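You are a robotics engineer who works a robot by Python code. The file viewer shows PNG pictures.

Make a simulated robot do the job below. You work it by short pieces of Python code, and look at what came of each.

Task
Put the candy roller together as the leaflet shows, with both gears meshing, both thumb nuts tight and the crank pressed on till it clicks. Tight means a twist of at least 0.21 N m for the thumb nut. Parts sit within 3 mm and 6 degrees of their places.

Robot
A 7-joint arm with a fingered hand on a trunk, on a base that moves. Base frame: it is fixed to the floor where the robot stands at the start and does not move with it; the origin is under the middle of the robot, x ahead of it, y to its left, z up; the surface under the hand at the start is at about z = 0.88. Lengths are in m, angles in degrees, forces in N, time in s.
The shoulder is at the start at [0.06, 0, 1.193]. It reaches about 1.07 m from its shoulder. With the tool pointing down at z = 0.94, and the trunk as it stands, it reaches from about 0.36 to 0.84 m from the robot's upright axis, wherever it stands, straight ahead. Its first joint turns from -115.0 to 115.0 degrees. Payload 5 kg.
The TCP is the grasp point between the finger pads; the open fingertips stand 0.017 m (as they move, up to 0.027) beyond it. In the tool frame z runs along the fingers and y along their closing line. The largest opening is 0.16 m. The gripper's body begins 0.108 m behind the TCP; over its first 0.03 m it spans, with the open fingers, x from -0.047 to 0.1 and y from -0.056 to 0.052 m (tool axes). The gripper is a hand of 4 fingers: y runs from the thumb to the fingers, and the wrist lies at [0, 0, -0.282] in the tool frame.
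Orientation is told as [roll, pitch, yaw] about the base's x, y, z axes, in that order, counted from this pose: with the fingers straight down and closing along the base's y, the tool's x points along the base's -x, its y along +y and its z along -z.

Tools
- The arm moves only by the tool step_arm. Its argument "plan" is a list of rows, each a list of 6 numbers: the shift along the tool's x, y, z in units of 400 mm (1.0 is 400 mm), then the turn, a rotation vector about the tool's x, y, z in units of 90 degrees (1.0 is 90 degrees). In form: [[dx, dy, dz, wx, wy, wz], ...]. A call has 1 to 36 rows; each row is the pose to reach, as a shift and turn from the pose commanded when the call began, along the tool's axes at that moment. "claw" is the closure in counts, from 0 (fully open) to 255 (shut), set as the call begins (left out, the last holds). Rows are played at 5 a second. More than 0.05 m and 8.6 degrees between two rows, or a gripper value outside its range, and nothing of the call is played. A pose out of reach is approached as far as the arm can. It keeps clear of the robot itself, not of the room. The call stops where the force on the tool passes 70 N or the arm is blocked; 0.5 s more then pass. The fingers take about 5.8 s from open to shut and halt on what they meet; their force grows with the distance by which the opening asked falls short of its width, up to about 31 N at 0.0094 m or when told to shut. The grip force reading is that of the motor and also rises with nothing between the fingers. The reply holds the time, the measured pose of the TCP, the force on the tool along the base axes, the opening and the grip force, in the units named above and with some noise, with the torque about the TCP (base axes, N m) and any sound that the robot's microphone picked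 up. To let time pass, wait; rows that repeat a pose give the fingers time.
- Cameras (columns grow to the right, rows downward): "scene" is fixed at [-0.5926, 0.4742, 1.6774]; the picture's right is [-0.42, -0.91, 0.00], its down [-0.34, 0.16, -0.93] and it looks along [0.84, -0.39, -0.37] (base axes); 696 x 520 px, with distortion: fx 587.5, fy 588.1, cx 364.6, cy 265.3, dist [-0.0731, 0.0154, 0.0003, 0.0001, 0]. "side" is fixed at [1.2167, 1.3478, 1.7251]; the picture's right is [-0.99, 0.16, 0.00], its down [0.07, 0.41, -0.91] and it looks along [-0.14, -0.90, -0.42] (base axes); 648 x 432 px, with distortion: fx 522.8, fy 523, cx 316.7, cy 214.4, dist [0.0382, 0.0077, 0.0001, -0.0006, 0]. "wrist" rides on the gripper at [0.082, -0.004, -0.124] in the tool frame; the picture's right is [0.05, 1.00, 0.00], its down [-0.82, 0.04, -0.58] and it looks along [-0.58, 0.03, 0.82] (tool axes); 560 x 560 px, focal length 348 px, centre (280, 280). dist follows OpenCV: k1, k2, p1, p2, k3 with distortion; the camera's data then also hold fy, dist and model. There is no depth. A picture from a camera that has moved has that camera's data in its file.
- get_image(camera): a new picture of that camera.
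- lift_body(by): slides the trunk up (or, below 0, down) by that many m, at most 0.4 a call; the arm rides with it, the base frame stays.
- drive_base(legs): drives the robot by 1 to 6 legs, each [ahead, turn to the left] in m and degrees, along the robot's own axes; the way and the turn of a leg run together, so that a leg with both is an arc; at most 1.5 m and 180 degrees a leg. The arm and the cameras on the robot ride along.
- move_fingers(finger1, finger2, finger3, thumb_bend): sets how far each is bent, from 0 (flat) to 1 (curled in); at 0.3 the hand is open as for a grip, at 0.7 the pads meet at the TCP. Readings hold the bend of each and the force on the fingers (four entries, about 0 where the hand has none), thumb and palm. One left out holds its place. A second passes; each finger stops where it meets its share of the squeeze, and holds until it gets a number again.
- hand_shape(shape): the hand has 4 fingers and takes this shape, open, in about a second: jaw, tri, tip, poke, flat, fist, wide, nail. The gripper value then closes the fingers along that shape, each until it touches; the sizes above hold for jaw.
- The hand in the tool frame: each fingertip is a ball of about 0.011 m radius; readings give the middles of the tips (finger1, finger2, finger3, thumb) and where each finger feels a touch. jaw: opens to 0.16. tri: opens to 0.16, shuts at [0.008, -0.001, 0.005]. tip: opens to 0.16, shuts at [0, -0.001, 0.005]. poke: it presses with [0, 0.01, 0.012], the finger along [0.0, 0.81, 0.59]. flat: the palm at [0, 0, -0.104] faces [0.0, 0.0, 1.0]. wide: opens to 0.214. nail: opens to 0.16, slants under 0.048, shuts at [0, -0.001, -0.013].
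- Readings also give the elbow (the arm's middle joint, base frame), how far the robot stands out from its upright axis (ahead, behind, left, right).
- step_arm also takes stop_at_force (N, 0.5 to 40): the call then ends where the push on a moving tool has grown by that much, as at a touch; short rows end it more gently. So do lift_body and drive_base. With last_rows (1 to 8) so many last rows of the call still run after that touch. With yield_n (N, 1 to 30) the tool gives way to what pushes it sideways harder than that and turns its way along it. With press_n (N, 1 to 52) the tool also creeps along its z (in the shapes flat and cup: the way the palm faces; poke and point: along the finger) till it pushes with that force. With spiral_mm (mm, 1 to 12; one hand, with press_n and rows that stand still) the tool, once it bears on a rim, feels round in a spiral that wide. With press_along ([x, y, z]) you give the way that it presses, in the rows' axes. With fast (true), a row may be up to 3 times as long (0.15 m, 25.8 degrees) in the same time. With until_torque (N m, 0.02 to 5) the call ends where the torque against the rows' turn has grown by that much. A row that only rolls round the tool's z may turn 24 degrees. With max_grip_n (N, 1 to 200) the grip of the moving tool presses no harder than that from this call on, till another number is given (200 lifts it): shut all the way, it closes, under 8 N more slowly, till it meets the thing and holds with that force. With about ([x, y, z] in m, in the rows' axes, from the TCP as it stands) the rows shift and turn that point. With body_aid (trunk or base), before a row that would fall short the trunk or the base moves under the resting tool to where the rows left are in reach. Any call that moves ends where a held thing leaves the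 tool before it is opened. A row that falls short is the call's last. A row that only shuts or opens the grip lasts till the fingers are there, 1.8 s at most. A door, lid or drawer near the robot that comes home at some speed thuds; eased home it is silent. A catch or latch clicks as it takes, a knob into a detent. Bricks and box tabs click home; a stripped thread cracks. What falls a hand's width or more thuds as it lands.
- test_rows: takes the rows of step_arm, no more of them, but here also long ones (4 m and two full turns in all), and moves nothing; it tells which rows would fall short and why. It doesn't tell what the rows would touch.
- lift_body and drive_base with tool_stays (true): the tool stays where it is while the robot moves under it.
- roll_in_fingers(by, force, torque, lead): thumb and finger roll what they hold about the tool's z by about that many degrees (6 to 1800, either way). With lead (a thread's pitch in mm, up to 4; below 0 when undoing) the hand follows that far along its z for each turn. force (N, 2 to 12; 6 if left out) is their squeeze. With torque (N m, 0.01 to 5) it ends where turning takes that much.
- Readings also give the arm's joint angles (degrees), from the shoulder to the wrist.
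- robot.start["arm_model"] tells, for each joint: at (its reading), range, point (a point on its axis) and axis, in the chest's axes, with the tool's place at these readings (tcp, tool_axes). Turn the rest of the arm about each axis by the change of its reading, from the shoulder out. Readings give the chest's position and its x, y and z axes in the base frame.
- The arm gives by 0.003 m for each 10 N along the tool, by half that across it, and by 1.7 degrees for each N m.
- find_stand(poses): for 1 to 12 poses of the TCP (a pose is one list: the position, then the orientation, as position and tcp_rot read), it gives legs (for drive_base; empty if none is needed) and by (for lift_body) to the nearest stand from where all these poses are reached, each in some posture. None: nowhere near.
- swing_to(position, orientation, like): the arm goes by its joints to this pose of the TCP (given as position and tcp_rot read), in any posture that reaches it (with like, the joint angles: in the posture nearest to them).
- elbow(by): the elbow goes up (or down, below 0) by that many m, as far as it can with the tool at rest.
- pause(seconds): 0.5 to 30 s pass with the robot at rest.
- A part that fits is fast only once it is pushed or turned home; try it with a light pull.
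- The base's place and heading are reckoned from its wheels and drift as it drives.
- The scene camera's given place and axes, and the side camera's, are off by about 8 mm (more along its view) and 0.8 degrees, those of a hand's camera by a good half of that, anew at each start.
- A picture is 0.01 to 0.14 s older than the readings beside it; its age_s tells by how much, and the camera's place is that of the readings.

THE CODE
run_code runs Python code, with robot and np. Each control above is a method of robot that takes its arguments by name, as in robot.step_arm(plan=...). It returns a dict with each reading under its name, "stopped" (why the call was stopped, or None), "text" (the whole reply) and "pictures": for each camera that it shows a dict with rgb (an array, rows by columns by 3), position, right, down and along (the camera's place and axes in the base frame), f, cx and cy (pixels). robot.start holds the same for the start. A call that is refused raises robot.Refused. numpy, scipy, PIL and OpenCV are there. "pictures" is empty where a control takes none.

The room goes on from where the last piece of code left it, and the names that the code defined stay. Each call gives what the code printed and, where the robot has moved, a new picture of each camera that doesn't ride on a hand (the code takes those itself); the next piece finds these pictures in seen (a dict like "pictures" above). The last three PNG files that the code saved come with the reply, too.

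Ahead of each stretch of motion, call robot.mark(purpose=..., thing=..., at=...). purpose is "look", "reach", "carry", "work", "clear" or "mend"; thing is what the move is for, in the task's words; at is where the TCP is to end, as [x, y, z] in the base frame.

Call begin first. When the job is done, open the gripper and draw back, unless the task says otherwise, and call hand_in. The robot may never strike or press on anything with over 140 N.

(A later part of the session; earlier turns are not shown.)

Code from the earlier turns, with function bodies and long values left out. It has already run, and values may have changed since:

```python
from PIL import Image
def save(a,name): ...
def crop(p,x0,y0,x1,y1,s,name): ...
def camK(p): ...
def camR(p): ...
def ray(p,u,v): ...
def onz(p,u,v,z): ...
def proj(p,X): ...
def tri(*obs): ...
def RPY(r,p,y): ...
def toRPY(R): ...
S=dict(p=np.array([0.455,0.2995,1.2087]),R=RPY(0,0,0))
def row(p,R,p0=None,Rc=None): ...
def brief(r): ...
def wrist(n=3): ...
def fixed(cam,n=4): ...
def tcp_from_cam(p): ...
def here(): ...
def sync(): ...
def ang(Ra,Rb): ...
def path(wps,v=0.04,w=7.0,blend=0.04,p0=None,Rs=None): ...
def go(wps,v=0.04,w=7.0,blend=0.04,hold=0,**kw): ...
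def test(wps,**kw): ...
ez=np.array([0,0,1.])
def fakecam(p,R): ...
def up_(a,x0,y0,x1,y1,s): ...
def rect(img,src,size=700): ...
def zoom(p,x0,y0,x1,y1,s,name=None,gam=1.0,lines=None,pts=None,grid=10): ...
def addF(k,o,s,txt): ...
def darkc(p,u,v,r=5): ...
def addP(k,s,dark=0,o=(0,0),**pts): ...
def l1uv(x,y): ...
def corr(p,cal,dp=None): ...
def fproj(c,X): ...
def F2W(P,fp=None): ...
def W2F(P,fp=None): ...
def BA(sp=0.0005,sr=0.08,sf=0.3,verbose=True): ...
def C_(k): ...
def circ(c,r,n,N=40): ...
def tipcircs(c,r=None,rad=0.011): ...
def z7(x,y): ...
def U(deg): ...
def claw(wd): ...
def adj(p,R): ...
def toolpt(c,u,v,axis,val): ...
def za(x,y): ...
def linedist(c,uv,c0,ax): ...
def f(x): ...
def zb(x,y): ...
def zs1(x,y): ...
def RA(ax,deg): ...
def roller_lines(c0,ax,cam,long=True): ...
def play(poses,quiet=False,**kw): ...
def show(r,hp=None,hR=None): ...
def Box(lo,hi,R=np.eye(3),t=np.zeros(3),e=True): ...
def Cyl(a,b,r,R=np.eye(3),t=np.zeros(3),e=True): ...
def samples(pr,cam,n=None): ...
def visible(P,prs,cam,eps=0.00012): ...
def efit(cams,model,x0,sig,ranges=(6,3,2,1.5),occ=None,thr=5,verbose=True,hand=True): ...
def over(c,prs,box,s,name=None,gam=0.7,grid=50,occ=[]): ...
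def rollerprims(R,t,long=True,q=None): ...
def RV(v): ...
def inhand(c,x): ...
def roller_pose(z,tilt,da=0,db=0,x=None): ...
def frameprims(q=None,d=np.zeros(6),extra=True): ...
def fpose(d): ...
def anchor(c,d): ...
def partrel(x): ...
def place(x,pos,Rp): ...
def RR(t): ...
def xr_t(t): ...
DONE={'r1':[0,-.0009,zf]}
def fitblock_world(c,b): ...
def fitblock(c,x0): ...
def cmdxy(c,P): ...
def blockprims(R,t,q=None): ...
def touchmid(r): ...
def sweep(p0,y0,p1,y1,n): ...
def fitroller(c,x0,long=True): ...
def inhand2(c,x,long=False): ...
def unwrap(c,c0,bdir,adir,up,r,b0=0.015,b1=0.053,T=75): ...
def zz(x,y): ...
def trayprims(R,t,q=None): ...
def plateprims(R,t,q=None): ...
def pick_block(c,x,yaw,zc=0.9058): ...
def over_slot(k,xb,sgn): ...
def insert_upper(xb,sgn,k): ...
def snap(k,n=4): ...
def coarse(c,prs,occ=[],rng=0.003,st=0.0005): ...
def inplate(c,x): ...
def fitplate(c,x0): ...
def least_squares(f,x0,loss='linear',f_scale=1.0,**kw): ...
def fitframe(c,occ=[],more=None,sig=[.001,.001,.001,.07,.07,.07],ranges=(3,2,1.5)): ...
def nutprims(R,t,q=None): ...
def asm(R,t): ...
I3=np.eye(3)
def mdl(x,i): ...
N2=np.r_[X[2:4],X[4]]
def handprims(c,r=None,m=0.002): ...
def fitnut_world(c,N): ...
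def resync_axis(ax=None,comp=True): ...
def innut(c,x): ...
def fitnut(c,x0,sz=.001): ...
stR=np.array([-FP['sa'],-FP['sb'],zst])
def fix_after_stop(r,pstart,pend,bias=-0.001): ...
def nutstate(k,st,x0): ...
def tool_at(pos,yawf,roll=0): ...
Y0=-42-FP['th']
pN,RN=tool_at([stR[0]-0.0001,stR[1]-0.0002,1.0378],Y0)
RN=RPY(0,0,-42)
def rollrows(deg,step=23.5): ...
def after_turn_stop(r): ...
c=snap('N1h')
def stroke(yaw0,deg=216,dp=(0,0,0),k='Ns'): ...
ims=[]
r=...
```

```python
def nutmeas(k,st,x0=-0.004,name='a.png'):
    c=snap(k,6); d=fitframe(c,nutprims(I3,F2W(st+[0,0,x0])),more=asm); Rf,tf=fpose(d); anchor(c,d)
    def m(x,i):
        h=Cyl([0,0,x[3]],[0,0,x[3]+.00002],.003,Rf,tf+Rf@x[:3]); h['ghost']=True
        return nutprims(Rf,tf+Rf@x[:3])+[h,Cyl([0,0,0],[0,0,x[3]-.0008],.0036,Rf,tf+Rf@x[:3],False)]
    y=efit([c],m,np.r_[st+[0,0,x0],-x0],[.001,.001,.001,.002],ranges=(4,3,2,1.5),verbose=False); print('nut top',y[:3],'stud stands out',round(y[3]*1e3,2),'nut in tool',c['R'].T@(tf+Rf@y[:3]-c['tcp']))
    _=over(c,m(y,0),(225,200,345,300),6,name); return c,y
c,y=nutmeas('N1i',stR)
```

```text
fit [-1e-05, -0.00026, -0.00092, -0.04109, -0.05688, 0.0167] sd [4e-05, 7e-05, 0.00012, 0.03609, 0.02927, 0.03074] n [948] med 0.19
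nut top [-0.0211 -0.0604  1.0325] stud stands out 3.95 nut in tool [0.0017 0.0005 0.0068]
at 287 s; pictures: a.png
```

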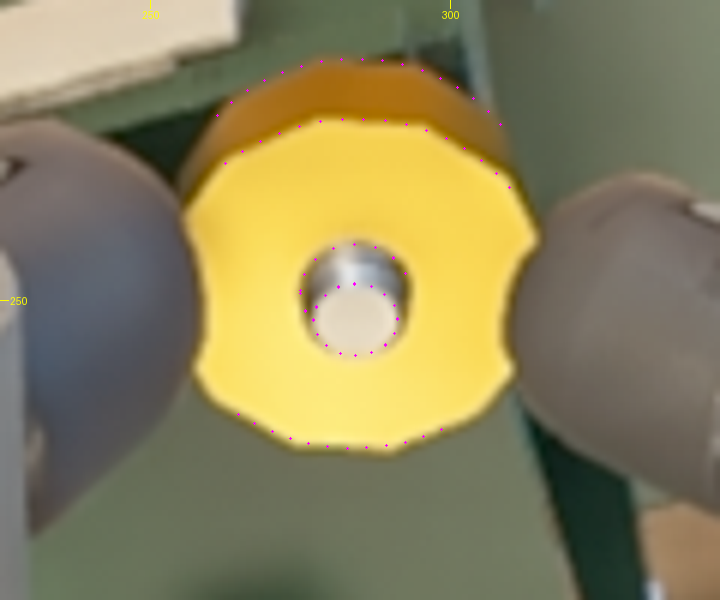

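```python
pN=S['p'].copy()
def regrip_low(pN,yaw0,z,F=24):
    back=(yaw0-toRPY(S['R'])[2])%360; p=pN.copy(); p[2]=z; Rn=RPY(4.5,0,yaw0)
    if abs(toRPY(S['R'])[0])<1: ps=rollrows(-back)+[(p,Rn)]
    else: ps=path([(p,Rn)],w=8)
    r=play([(S['p'].copy(),S['R'])]+ps,claw=claw(0.035))
    r=play([(p,Rn)]*2,claw=255,max_grip_n=F); return r
r=regrip_low(pN,-42,1.0357)
c,y=nutmeas('N1j',stR)
```

```text
t 290.9 stop None | cmd [ 0.7178 -0.0577  1.0357] cam-cmd [1.5 0.3 0. ] read-cmd [0.8 0.9 0. ] [  4.3   0.1 -41.9] F [0.5, 1.0, 0.2] T [-0.01, -0.01, -0.01] w 0.0364 gf 0.1 [0.0, 0.0, 0.1, 0.1, 0.0, 0.0] J [-16, 31, -31, 99, 6, 64, -90]
t 292.6 stop None | cmd [ 0.7178 -0.0577  1.0357] cam-cmd [ 1.4 -0.4 -0.4] read-cmd [ 0.5 -1.2  0. ] [  4.2   0.1 -42.1] F [-0.8, -0.1, 1.0] T [-0.03, 0.01, 0.01] w 0.0225 gf 23.8 [0.0, 21.0, 0.0, 0.1, 21.0, 0.0] J [-16, 31, -31, 99, 6, 64, -90]
   >> ['mean force: [0.14, 0.17, 0.09]', 'touch: [-, [0.0002, 0.0135, 0.0046], -, [-0.0001, -0.0129, 0.0035]]']
fit [-0.00015, 0.00084, 0.00047, -0.08591, 0.09306, -0.11493] sd [7e-05, 6e-05, 0.00015, 0.03819, 0.04082, 0.04219] n [502] med 0.21
nut top [-0.0216 -0.06    1.0328] stud stands out 3.9 nut in tool [0.0005 0.0003 0.0023]
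at 293 s; pictures: scene, side, a.png
```

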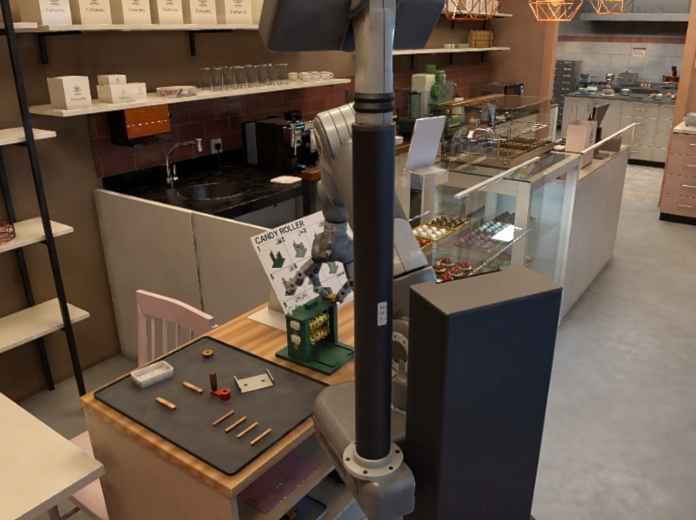

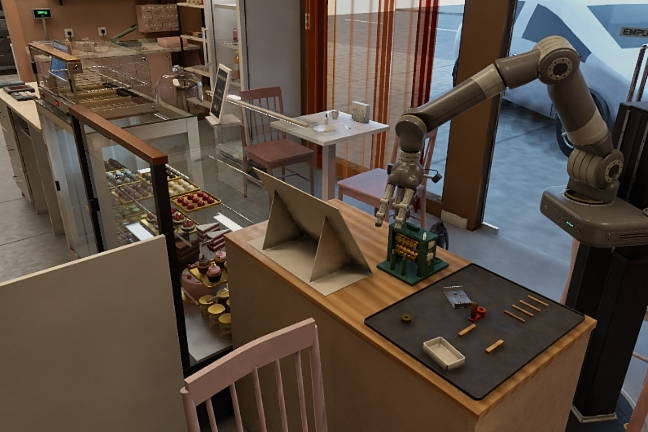

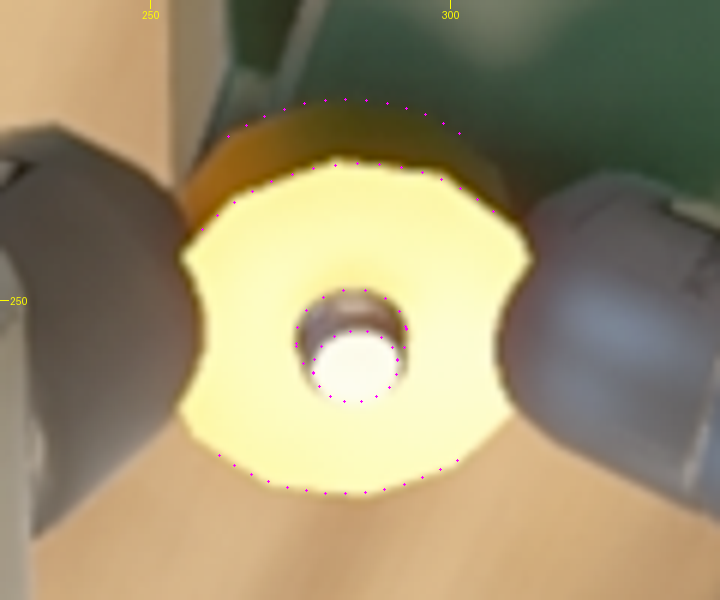

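```python
def tighten(deg=72,tq=0.27,step=3.0):
    y0=toRPY(S['R'])[2]; R_=S['R'].copy()
    r=play([(S['p'].copy(),RA(ez,-t)@R_) for t in np.arange(step,deg+.1,step)],until_torque=tq)
    if r['stopped']: S['R']=RA(ez,toRPY(here()[1])[2]-y0)@R_
    return r
r=tighten()
c,y=nutmeas('N1k',stR)
```

```text
t 294.2 stop stopped in row 4: the torque grew by the amount asked; the commanded pose is now the measured one | cmd [ 0.7185 -0.0591  1.0356] cam-cmd [-0.  -0.  -0.2] read-cmd [0.  0.  0.2] [  4.3   0.1 -51.3] F [-0.9, -0.8, 0.5] T [0.01, 0.05, 0.25] w 0.0225 gf 24.2 [0.1, 21.8, 0.1, 0.0, 22.9, 0.0] J [-18, 31, -33, 99, 8, 63, -81]
   >> ['touch: [-, [-0.0008, 0.0127, 0.005], -, [0.0009, -0.0124, 0.0038]]']
fit [-0.00103, 7e-05, 0.00136, -0.02666, -0.13715, -0.09605] sd [6e-05, 4e-05, 0.00015, 0.0357, 0.03347, 0.04424] n [388] med 0.16
nut top [-0.0207 -0.0602  1.032 ] stud stands out 4.02 nut in tool [0.001  0.0002 0.0021]
at 294 s; pictures: scene, side, a.png
```

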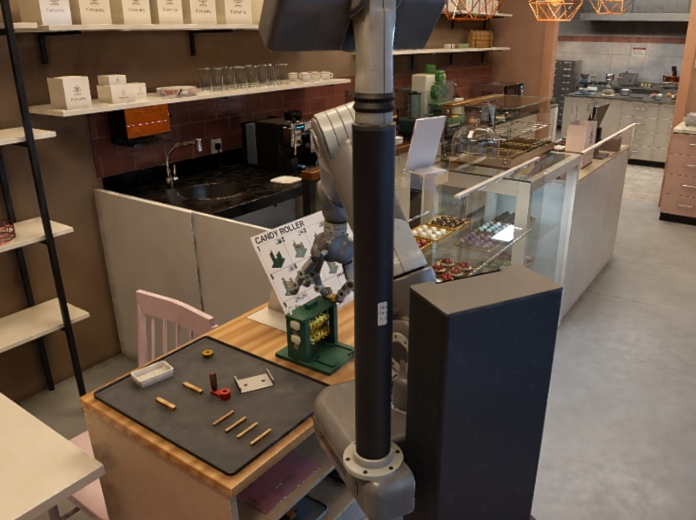

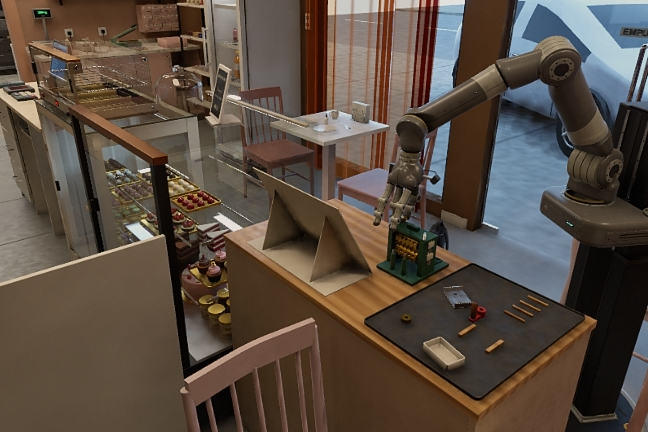

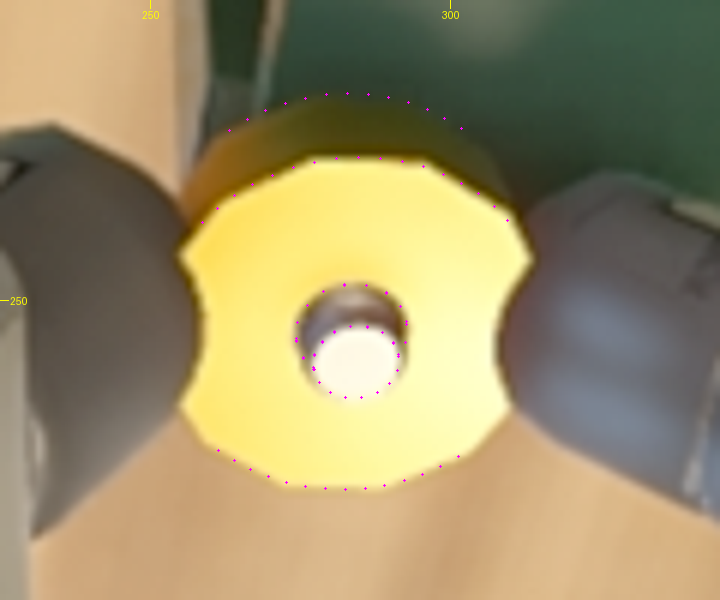

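```python
import inspect
print(S['p'],toRPY(S['R']))
print(S['r']['text'])
c=snap('nRchk')
zoom(c,100,100,460,460,2.5,'a.png')
```

```text
[ 0.7185 -0.0591  1.0356] [  4.5      0.     -51.2622]
time_s: 294.2
position: [0.7185, -0.0591, 1.0358]
tcp_rot: [4.2, 0.1, -51.2]
ft_force: [-0.9, -0.8, 0.5]
ft_torque: [0.01, 0.05, 0.25]
grip_width: 0.0225
finger_force: 24.2
shape: tip
bend: [0.24, 0.65, 0.27, 0.64]
finger forces: [0.1, 21.8, 0.1, 0.0, 22.9, 0.0]
fingertips: [[0.0307, 0.0982, 0.0035], [0.0001, 0.0201, 0.0057], [-0.0288, 0.0955, 0.0038], [-0.0003, -0.0226, 0.0029]]
touch: [-, [-0.0008, 0.0127, 0.005], -, [0.0009, -0.0124, 0.0038]]
joint angles: [-17.6, 31.1, -32.7, 99.2, 7.6, 62.8, -81.3]
elbow: [0.3792, 0.0465, 1.5094]
joints allow a turn about the tool's z of: [340.0, -140.0]
trunk travel left (down, up): [-0.803, 0.187]
robot x, y, heading: [0.0929, -0.0023, 0.1]
stands out: [0.734, 0.302, 0.345, 0.345]
chest position: [0.094, 0.0006, 1.1942]
chest axes: [[1.0, 0.0006, 0.0], [-0.0006, 1.0, 0.0], [0.0, 0.0, 1.0]]
stopped in row 4: the torque grew by the amount asked; the commanded pose is now the measured one
at 294 s; pictures: a.png
```

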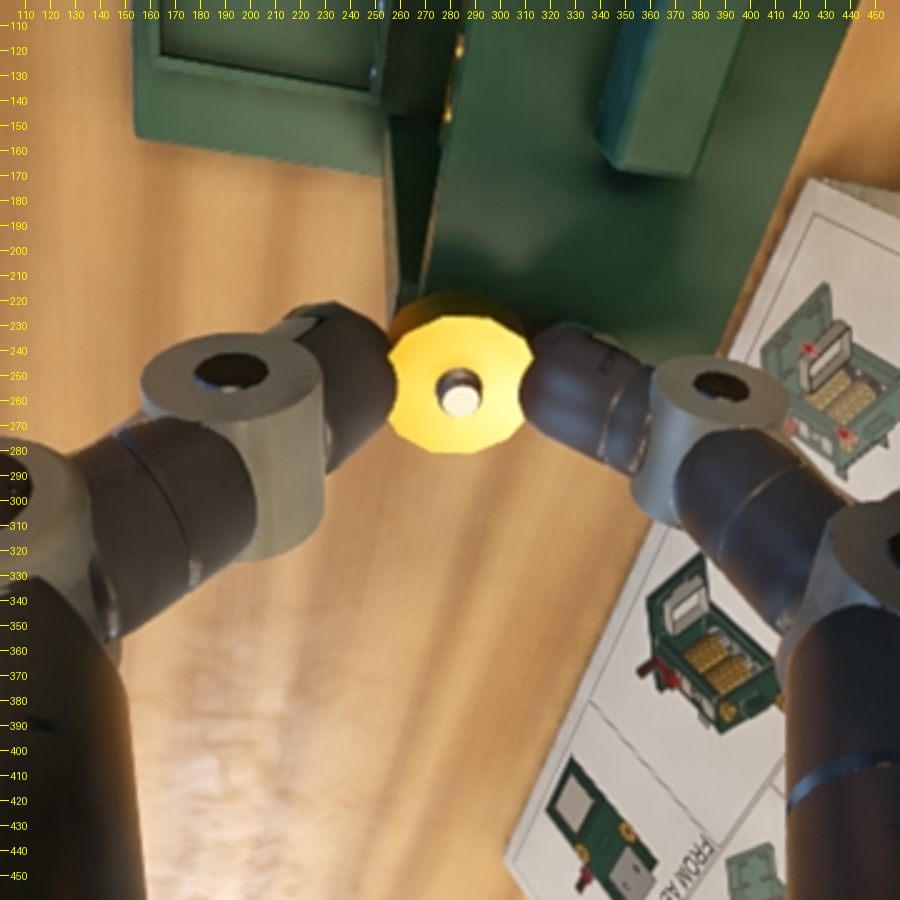

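```python
robot.mark(purpose='work',thing='right thumb nut',at=S['p'].tolist())
r=tighten(deg=10,tq=0.07,step=2.0)
c2=snap('nRchk2')
a=zoom(C_('nRchk'),235,200,335,300,5,gam=.8); b=zoom(c2,235,200,335,300,5,gam=.8)
Image.fromarray(np.hstack([a,b])).save('a.png')
print(r['text'])
```

```text
t 295.2 stop stopped in row 3: the torque grew by the amount asked; the commanded pose is now the measured one | cmd [ 0.7191 -0.0592  1.0355] cam-cmd [ 0.6  0.  -0.2] read-cmd [-0.6 -0.   0.2] [  4.4   0.  -53.8] F [-0.5, -0.8, 0.9] T [0.02, 0.01, 0.22] w 0.0225 gf 24.3 [0.0, 22.3, 0.1, 0.0, 23.0, 0.1] J [-18, 31, -33, 99, 8, 63, -79]
   >> ['touch: [-, [-0.0012, 0.0132, 0.0052], -, [0.0009, -0.0121, 0.0039]]']
time_s: 295.2
position: [0.7185, -0.0592, 1.0357]
tcp_rot: [4.3, 0.0, -53.9]
ft_force: [-0.5, -0.8, 0.9]
ft_torque: [0.02, 0.01, 0.22]
grip_width: 0.0225
finger_force: 24.3
shape: tip
bend: [0.24, 0.65, 0.27, 0.64]
finger forces: [0.0, 22.3, 0.1, 0.0, 23.0, 0.1]
fingertips: [[0.0307, 0.0982, 0.0035], [0.0001, 0.0201, 0.0057], [-0.0288, 0.0955, 0.0038], [-0.0003, -0.0226, 0.0029]]
touch: [-, [-0.0012, 0.0132, 0.0052], -, [0.0009, -0.0121, 0.0039]]
joint angles: [-18.1, 31.1, -33.3, 99.3, 7.9, 62.6, -78.6]
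elbow: [0.3789, 0.0504, 1.5063]
joints allow a turn about the tool's z of: [330.0, -140.0]
trunk travel left (down, up): [-0.803, 0.187]
robot x, y, heading: [0.0929, -0.0023, 0.1]
stands out: [0.736, 0.302, 0.345, 0.345]
chest position: [0.094, 0.0006, 1.1941]
chest axes: [[1.0, 0.0007, 0.0], [-0.0007, 1.0, 0.0], [0.0, 0.0, 1.0]]
stopped in row 3: the torque grew by the amount asked; the commanded pose is now the measured one
at 295 s; pictures: scene, side, a.png
```

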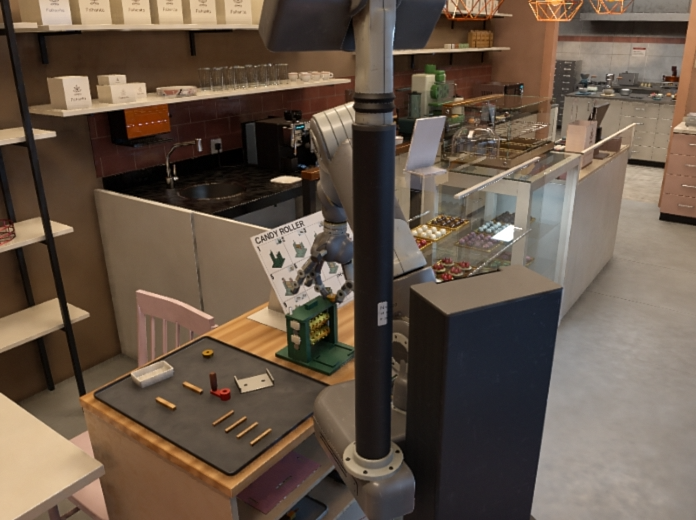

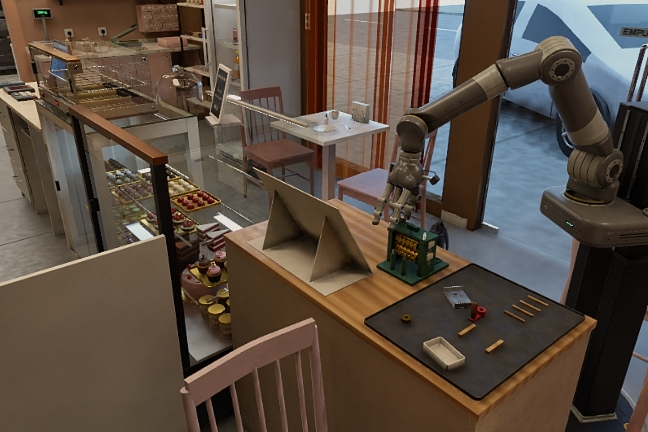

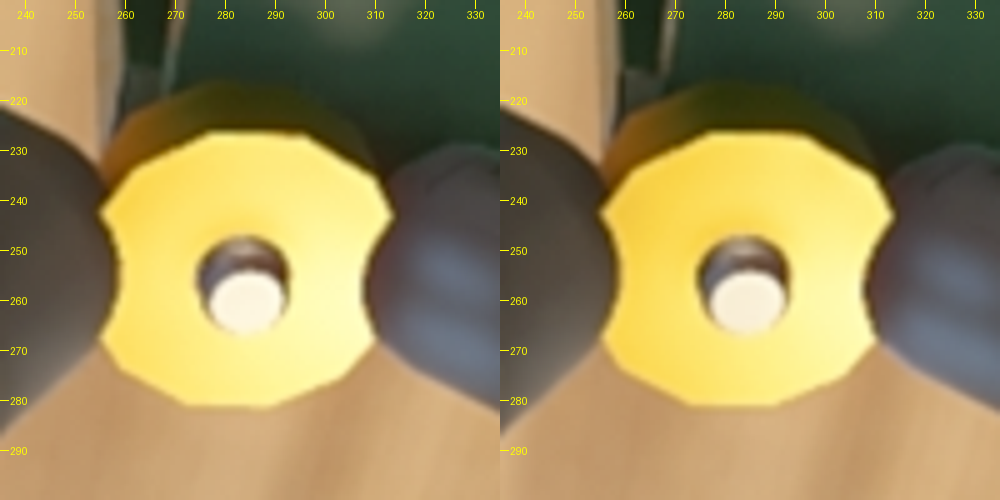

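```python
g=robot.get_image(camera='wrist'); print({k:v for k,v in g.items() if k!='pictures'})
for k in ['N1k','nRchk','nRchk2']:
    c=C_(k); d=fitframe(c,nutprims(I3,F2W(stR+[0,0,-.004])),more=asm,sig=[.001,.001,.001,.07,.07,2]); print(k,toRPY(c['R']))
```

```text
{'stopped': None, 'text': 'taken', 'taken': ''}
fit [-0.00097, 7e-05, 0.00126, -0.05911, -0.14817, -0.19565] sd [6e-05, 4e-05, 0.00015, 0.03772, 0.03414, 0.05554] n [388] med 0.15
N1k [  4.2636   0.0711 -51.2622]
fit [-0.00097, 8e-05, 0.00126, -0.06048, -0.14646, -0.19351] sd [6e-05, 4e-05, 0.00015, 0.03778, 0.03423, 0.05574] n [389] med 0.15
nRchk [  4.2636   0.0711 -51.2622]
fit [0.00022, -0.00042, 0.0008, 0.06594, -0.07225, -0.13422] sd [0.0001, 0.0001, 0.00017, 0.0481, 0.04422, 0.05546] n [385] med 0.16
nRchk2 [  4.3627   0.0116 -53.8445]
at 295 s; pictures: none, as the robot has not moved
```

```python
S['p']=np.array([0.7185,-0.0591,1.0356]) if False else S['p']
R_=S['R'].copy(); y0=toRPY(R_)[2]
ps=[(S['p'].copy(),RA(ez,-t)@R_) for t in [1.2,2.4,3.6,4.8,4.8,4.8]]
r=play(ps,until_torque=0.2)
if r['stopped']: S['R']=RA(ez,toRPY(here()[1])[2]-y0)@R_
c3=snap('nRchk3')
a=zoom(C_('nRchk2'),235,200,335,300,5,gam=.8); b=zoom(c3,235,200,335,300,5,gam=.8)
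Image.fromarray(np.hstack([a,b])).save('a.png')
d=fitframe(c3,nutprims(I3,F2W(stR+[0,0,-.004])),more=asm,sig=[.001,.001,.001,.07,.07,2])
```

```text
t 297.3 stop None | cmd [ 0.7191 -0.0592  1.0355] cam-cmd [0.7 0.4 0.1] read-cmd [-0.6  0.1  0.2] [  4.2  -0.  -58.5] F [-0.3, -0.8, 0.2] T [0.0, -0.02, 0.32] w 0.0225 gf 23.8 [0.1, 23.8, 0.0, 0.0, 24.4, 0.1] J [-19, 31, -34, 100, 8, 62, -74]
   >> ['mean force: [-0.44, -0.45, 0.14]', 'touch: [-, [-0.0011, 0.0136, 0.0054], -, [0.0018, -0.0125, 0.003]]']
fit [0.00012, 0.00066, 0.00054, -0.0979, 0.08084, 0.18042] sd [5e-05, 3e-05, 0.00014, 0.03337, 0.03023, 0.04673] n [482] med 0.18
at 297 s; pictures: scene, side, a.png
```

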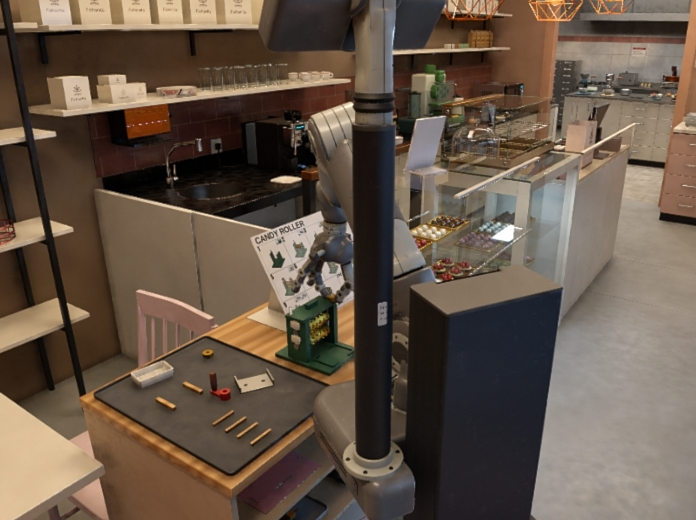

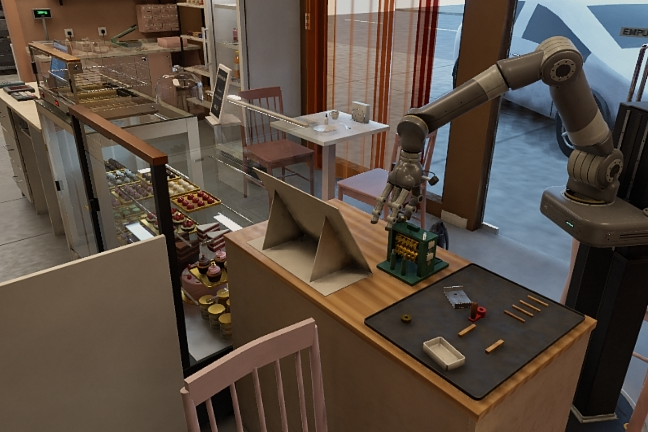

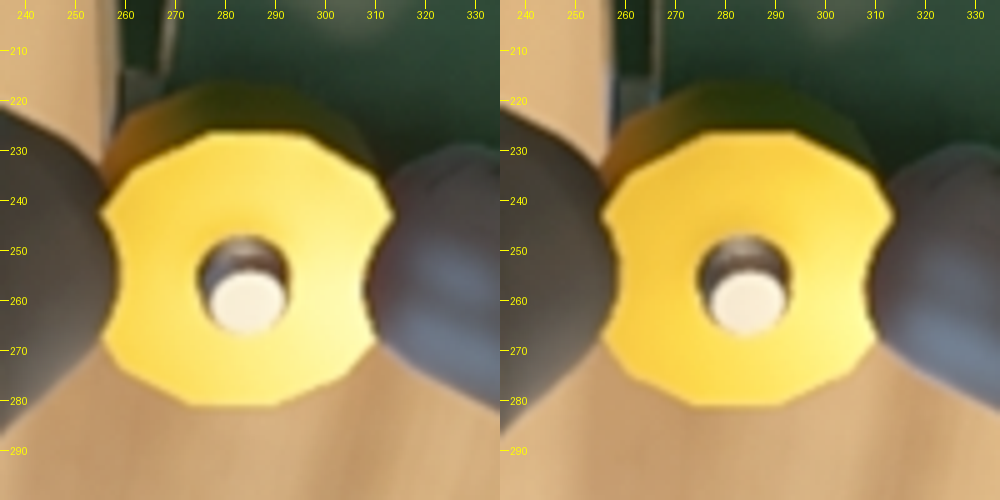

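```python
DONE['nR']=(stR+[0,0,-0.004]).tolist()
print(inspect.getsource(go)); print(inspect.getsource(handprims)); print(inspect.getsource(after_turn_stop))
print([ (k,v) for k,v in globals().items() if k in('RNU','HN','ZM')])
sc_=fixed('scene'); sd__=fixed('side')
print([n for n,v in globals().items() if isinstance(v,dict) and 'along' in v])
a=zoom(sc_,110,330,300,460,5,'a.png')
for k in ['B1','C1','G1','N1a']:
    c=C_(k); print(k,c['tcp'],toRPY(c['R']))
Image.fromarray(np.vstack([np.hstack([zoom(C_(k),0,0,560,560,1,gam=.7,grid=50) for k in ks]) for ks in (['B1','C1'],['G1','N1a'])])).save('b.png')
```

```text
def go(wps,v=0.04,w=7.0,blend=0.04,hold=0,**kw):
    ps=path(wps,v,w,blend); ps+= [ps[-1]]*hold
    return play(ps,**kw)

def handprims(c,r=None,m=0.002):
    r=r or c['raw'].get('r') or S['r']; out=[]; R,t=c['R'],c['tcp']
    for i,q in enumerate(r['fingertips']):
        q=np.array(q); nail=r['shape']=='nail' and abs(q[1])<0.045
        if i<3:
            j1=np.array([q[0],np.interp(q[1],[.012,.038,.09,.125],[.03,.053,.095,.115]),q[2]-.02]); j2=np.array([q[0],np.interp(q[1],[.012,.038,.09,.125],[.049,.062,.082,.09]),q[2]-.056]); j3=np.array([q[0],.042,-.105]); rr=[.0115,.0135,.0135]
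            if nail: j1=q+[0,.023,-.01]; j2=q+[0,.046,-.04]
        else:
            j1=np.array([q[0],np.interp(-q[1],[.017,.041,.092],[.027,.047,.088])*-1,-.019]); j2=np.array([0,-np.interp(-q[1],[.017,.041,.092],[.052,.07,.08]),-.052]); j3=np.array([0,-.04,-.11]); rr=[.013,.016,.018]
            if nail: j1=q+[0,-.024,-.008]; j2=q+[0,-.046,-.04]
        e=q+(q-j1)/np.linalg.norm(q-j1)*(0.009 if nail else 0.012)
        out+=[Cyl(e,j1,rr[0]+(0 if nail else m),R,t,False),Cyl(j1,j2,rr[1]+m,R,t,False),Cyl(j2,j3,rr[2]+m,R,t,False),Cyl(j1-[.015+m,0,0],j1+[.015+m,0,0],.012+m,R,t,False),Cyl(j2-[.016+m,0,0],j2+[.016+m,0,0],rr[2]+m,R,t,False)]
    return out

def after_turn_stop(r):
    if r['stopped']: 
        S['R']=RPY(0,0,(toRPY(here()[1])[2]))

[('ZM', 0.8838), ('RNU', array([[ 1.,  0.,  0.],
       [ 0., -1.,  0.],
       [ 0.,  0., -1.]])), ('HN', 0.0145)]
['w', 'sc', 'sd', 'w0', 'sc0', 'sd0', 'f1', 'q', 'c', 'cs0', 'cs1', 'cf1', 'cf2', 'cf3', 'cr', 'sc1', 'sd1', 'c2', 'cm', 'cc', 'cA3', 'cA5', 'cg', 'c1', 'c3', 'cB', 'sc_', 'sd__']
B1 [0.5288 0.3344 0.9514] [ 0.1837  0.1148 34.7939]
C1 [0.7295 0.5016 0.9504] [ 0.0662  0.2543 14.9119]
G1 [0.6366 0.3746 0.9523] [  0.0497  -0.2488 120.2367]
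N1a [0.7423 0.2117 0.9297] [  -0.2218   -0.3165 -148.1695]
at 297 s; pictures: a.png, b.png
```

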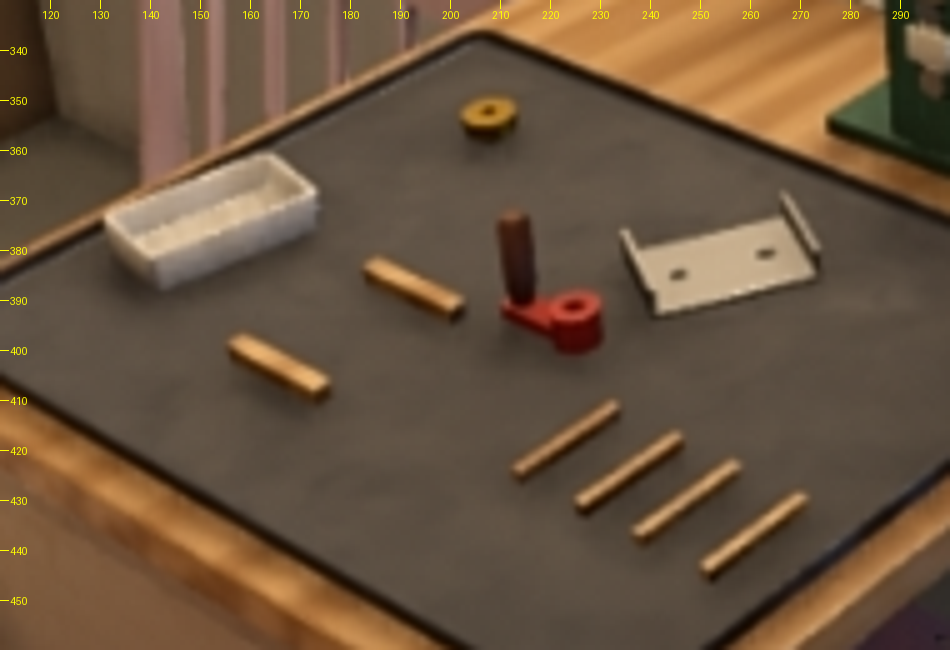

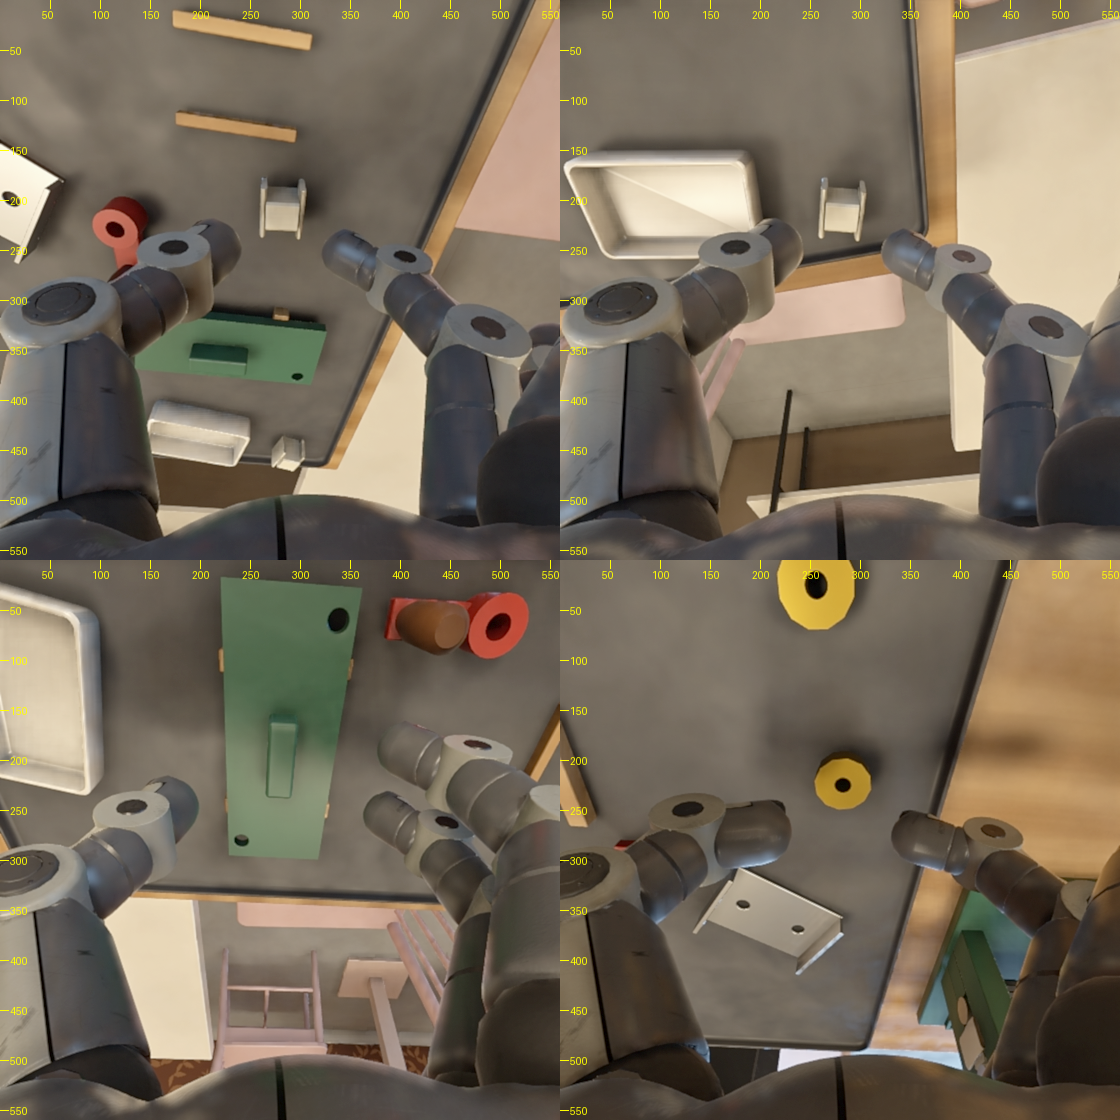

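```python
p0=S['p'].copy(); R0=S['R'].copy()
robot.mark(purpose='clear',thing='right thumb nut',at=(p0+[0,0,.045]).tolist())
r=play([(p0,R0)],claw=claw(0.042))
Rn=RPY(2,0,76); ph=np.array([N2[0],N2[1],0.94])
wps=[(p0+[0,0,.055],R0),(np.array([0.79,0.2,1.085]),RPY(2,0,35)),(ph+[0,0,.04],Rn),(ph,Rn)]
print(test(wps)); print(len(path(wps)))
if r['finger_force']<3:
    robot.mark(purpose='reach',thing='second thumb nut',at=[N2[0],N2[1],0.902])
    r=go(wps)
    c=snap('N2a'); x=fitnut_world(c,N2); _=over(c,nutprims(I3,x),(180,130,380,330),4,'a.png'); print(r['fingertips'])
```

```text
t 298.8 stop None | cmd [ 0.7191 -0.0592  1.0355] cam-cmd [0.2 1.  0. ] read-cmd [-0.5  0.1 -0. ] [-0.2  0.2 -0.4] F [0.4, -0.2, 0.2] T [0.02, 0.01, 0.01] w 0.0431 gf 0.0 [0.1, 0.0, 0.0, 0.1, 0.0, 0.0] J [-19, 31, -35, 100, 8, 62, -74]
   >> ['mean force: [-0.12, -0.05, 0.32]']
every row is in reach
fingertips at the last pose, as now bent (base frame): [[0.74, 0.375, 0.966], [0.794, 0.298, 0.936], [0.797, 0.391, 0.962], [0.813, 0.235, 0.932]]
17
t 302.8 stop None | cmd [0.802  0.2667 0.94  ] cam-cmd [ 2.5 -0.3 -1. ] read-cmd [ 1.   0.4 -0.5] [ 2.   0.2 75.5] F [0.8, 0.2, 1.0] T [0.01, 0.0, -0.02] w 0.0431 gf 0.0 [0.0, 0.1, 0.0, 0.1, 0.1, 0.1] J [-25, 57, -10, 62, -5, 75, -116]
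fit [0.80118, 0.26617, 0.89778] sd [0.00011, 7e-05, 0.00026] n [133] med 0.13
[[0.03, 0.1239, -0.0148], [-0.0007, 0.0324, 0.0064], [-0.0301, 0.1252, -0.0152], [0.0001, -0.0339, 0.0036]]
at 303 s; pictures: scene, side, a.png
```

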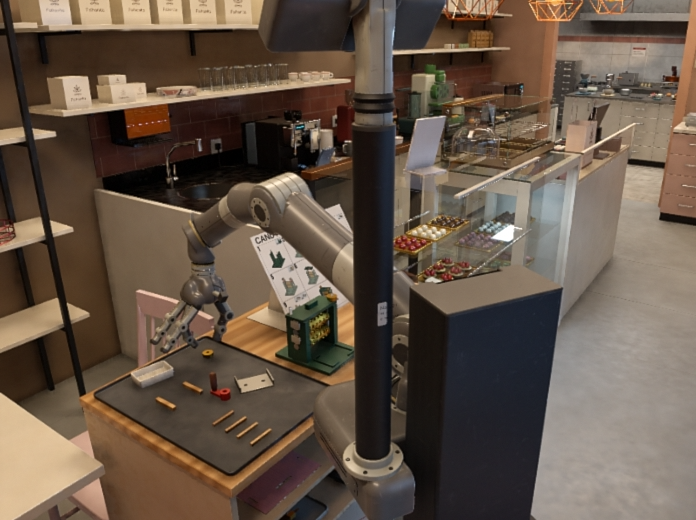

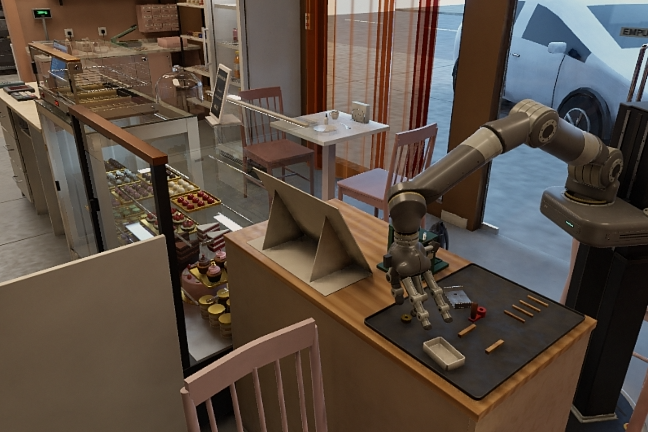

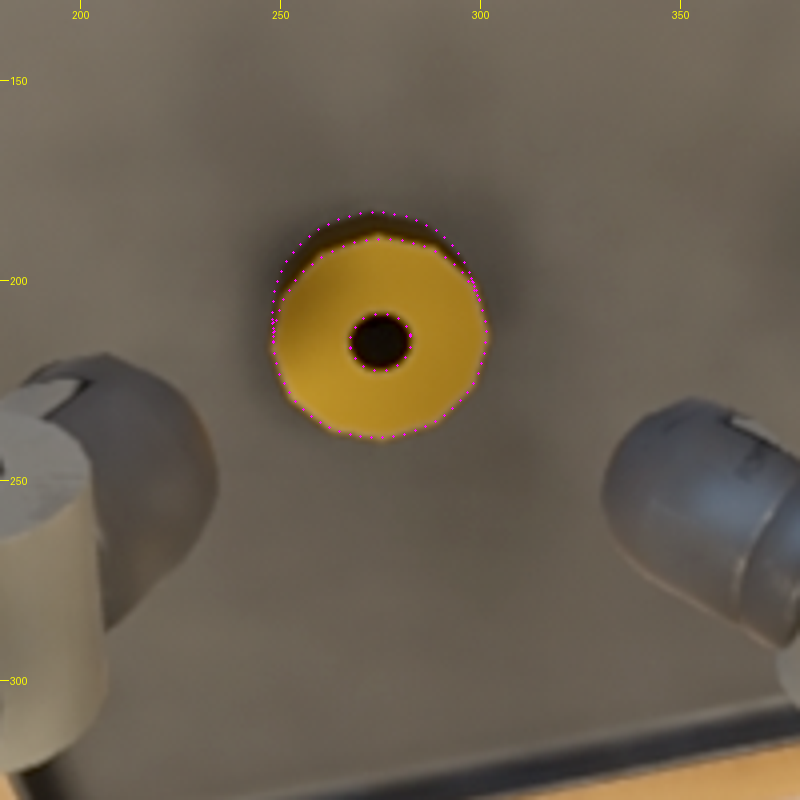

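```python
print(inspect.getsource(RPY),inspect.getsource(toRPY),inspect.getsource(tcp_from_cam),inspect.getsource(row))
R0=np.diag([-1.,1.,-1.])
print(toRPY(S['R']),S['r']['tcp_rot'],toRPY(here()[1]))
c=C_('N2a'); N2=x.copy()
for uv in [(274,188.2),(290,191),(302.3,214),(247.6,217),(261,193.3),(276,240)]:
    v_=onz(c,*uv,N2[2])-N2; print(uv,np.degrees(np.arctan2(v_[1],v_[0]))%30,np.linalg.norm(v_))
print(cmdxy(c,N2))
```

```text
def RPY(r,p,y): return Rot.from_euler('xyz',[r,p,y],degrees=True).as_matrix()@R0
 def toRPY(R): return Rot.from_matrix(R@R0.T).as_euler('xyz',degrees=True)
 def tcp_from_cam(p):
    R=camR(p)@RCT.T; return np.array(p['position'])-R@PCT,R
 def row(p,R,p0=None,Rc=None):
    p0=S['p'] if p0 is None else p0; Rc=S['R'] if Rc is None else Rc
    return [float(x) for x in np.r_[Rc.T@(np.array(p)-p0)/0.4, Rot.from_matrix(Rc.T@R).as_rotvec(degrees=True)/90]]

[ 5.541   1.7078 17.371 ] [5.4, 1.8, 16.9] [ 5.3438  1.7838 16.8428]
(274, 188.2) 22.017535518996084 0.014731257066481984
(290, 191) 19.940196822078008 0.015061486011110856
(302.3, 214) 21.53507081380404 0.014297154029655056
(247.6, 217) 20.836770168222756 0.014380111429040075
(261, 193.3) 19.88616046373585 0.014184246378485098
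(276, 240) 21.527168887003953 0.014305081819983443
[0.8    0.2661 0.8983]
at 303 s; pictures: none, as the robot has not moved
```

```python
Rn=RPY(2.5,0,66); pg=cmdxy(c,N2)-Rn@np.array([0,-0.001,0.005]); pg[2]=0.9022
robot.mark(purpose='reach',thing='second thumb nut',at=pg.tolist())
ps=path([(pg+[0,0,.014],Rn)],w=8)[:-1]+[(pg+[0,0,h],Rn) for h in (.012,.006,.002,0)]
r=play(ps,claw=claw(0.038))
c=snap('N2b'); x=fitnut_world(c,N2); print('nut in tool',c['R'].T@(x-c['tcp'])); _=over(c,nutprims(I3,x),(180,150,380,350),4,'a.png'); print(r['fingertips'])
```

```text
t 305.4 stop None | cmd [0.7993 0.2665 0.9022] cam-cmd [2.5 1.6 2.5] read-cmd [-0.   1.2  1.5] [ 2.2  0.2 65.9] F [0.3, 0.1, 5.7] T [-0.05, -0.23, 0.04] w 0.0381 gf 0.1 [0.0, 0.0, 0.0, 0.1, 5.4, 0.0] J [-23, 59, -2, 62, -16, 71, -156]
   >> ['touch: [-, -, -, [-0.0017, -0.0352, 0.0185]]']
fit [0.80059, 0.26642, 0.8978] sd [6e-05, 0.00014, 0.00024] n [117] med 0.07
nut in tool [ 0.0007 -0.001   0.0057]
[[0.0306, 0.1225, -0.0127], [-0.0002, 0.0295, 0.0057], [-0.0301, 0.1238, -0.0142], [0.0004, -0.0316, 0.0039]]
at 305 s; pictures: scene, side, a.png
```

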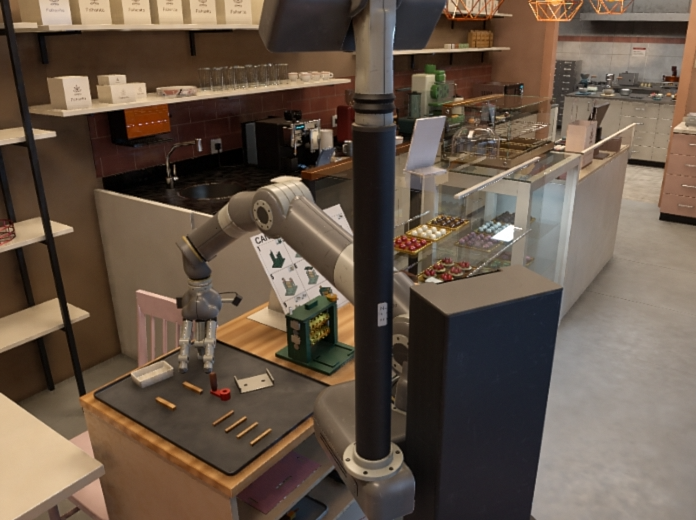

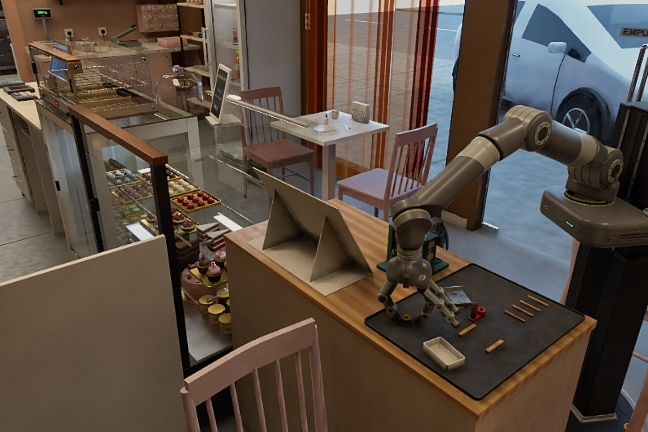

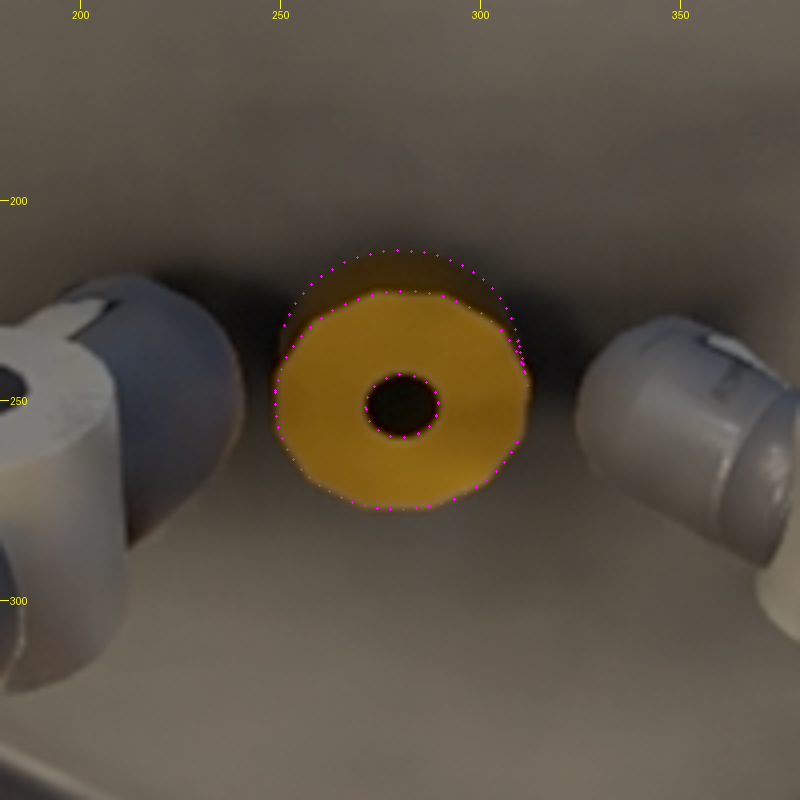

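```python
Rn=RPY(0.3,0,66); pg=S['p'].copy(); pg[2]=0.9026; pg[:2]+=[0.0,0.0002]
r=play([(pg,Rn)]*2,claw=255,max_grip_n=9)
c=snap('N2c'); x=fitnut_world(c,N2); print('nut in tool',c['R'].T@(x-c['tcp'])); _=over(c,nutprims(I3,x),(180,150,380,350),4,'a.png'); print(r['fingertips'])
```

```text
t 306.3 stop None | cmd [0.7993 0.2667 0.9026] cam-cmd [3.5 0.  1.1] read-cmd [1.9 0.1 0.3] [ 0.2 -0.  65.9] F [1.1, -0.5, 2.8] T [-0.04, -0.12, -0.02] w 0.0254 gf 2.7 [0.1, 0.8, 0.1, 0.1, 3.5, 0.1] J [-24, 58, -3, 65, -16, 68, -154]
   >> ['touch: [-, [0.0006, 0.0133, 0.0053], -, [-0.0013, -0.0254, 0.0149]]']
fit [0.8016, 0.26623, 0.89798] sd [8e-05, 0.00016, 0.00026] n [86] med 0.07
nut in tool [ 0.0002 -0.0007  0.0051]
[[0.0306, 0.1225, -0.0127], [0.0001, 0.022, 0.0056], [-0.0301, 0.1238, -0.0142], [0.0002, -0.0258, 0.0034]]
at 306 s; pictures: scene, side, a.png
```

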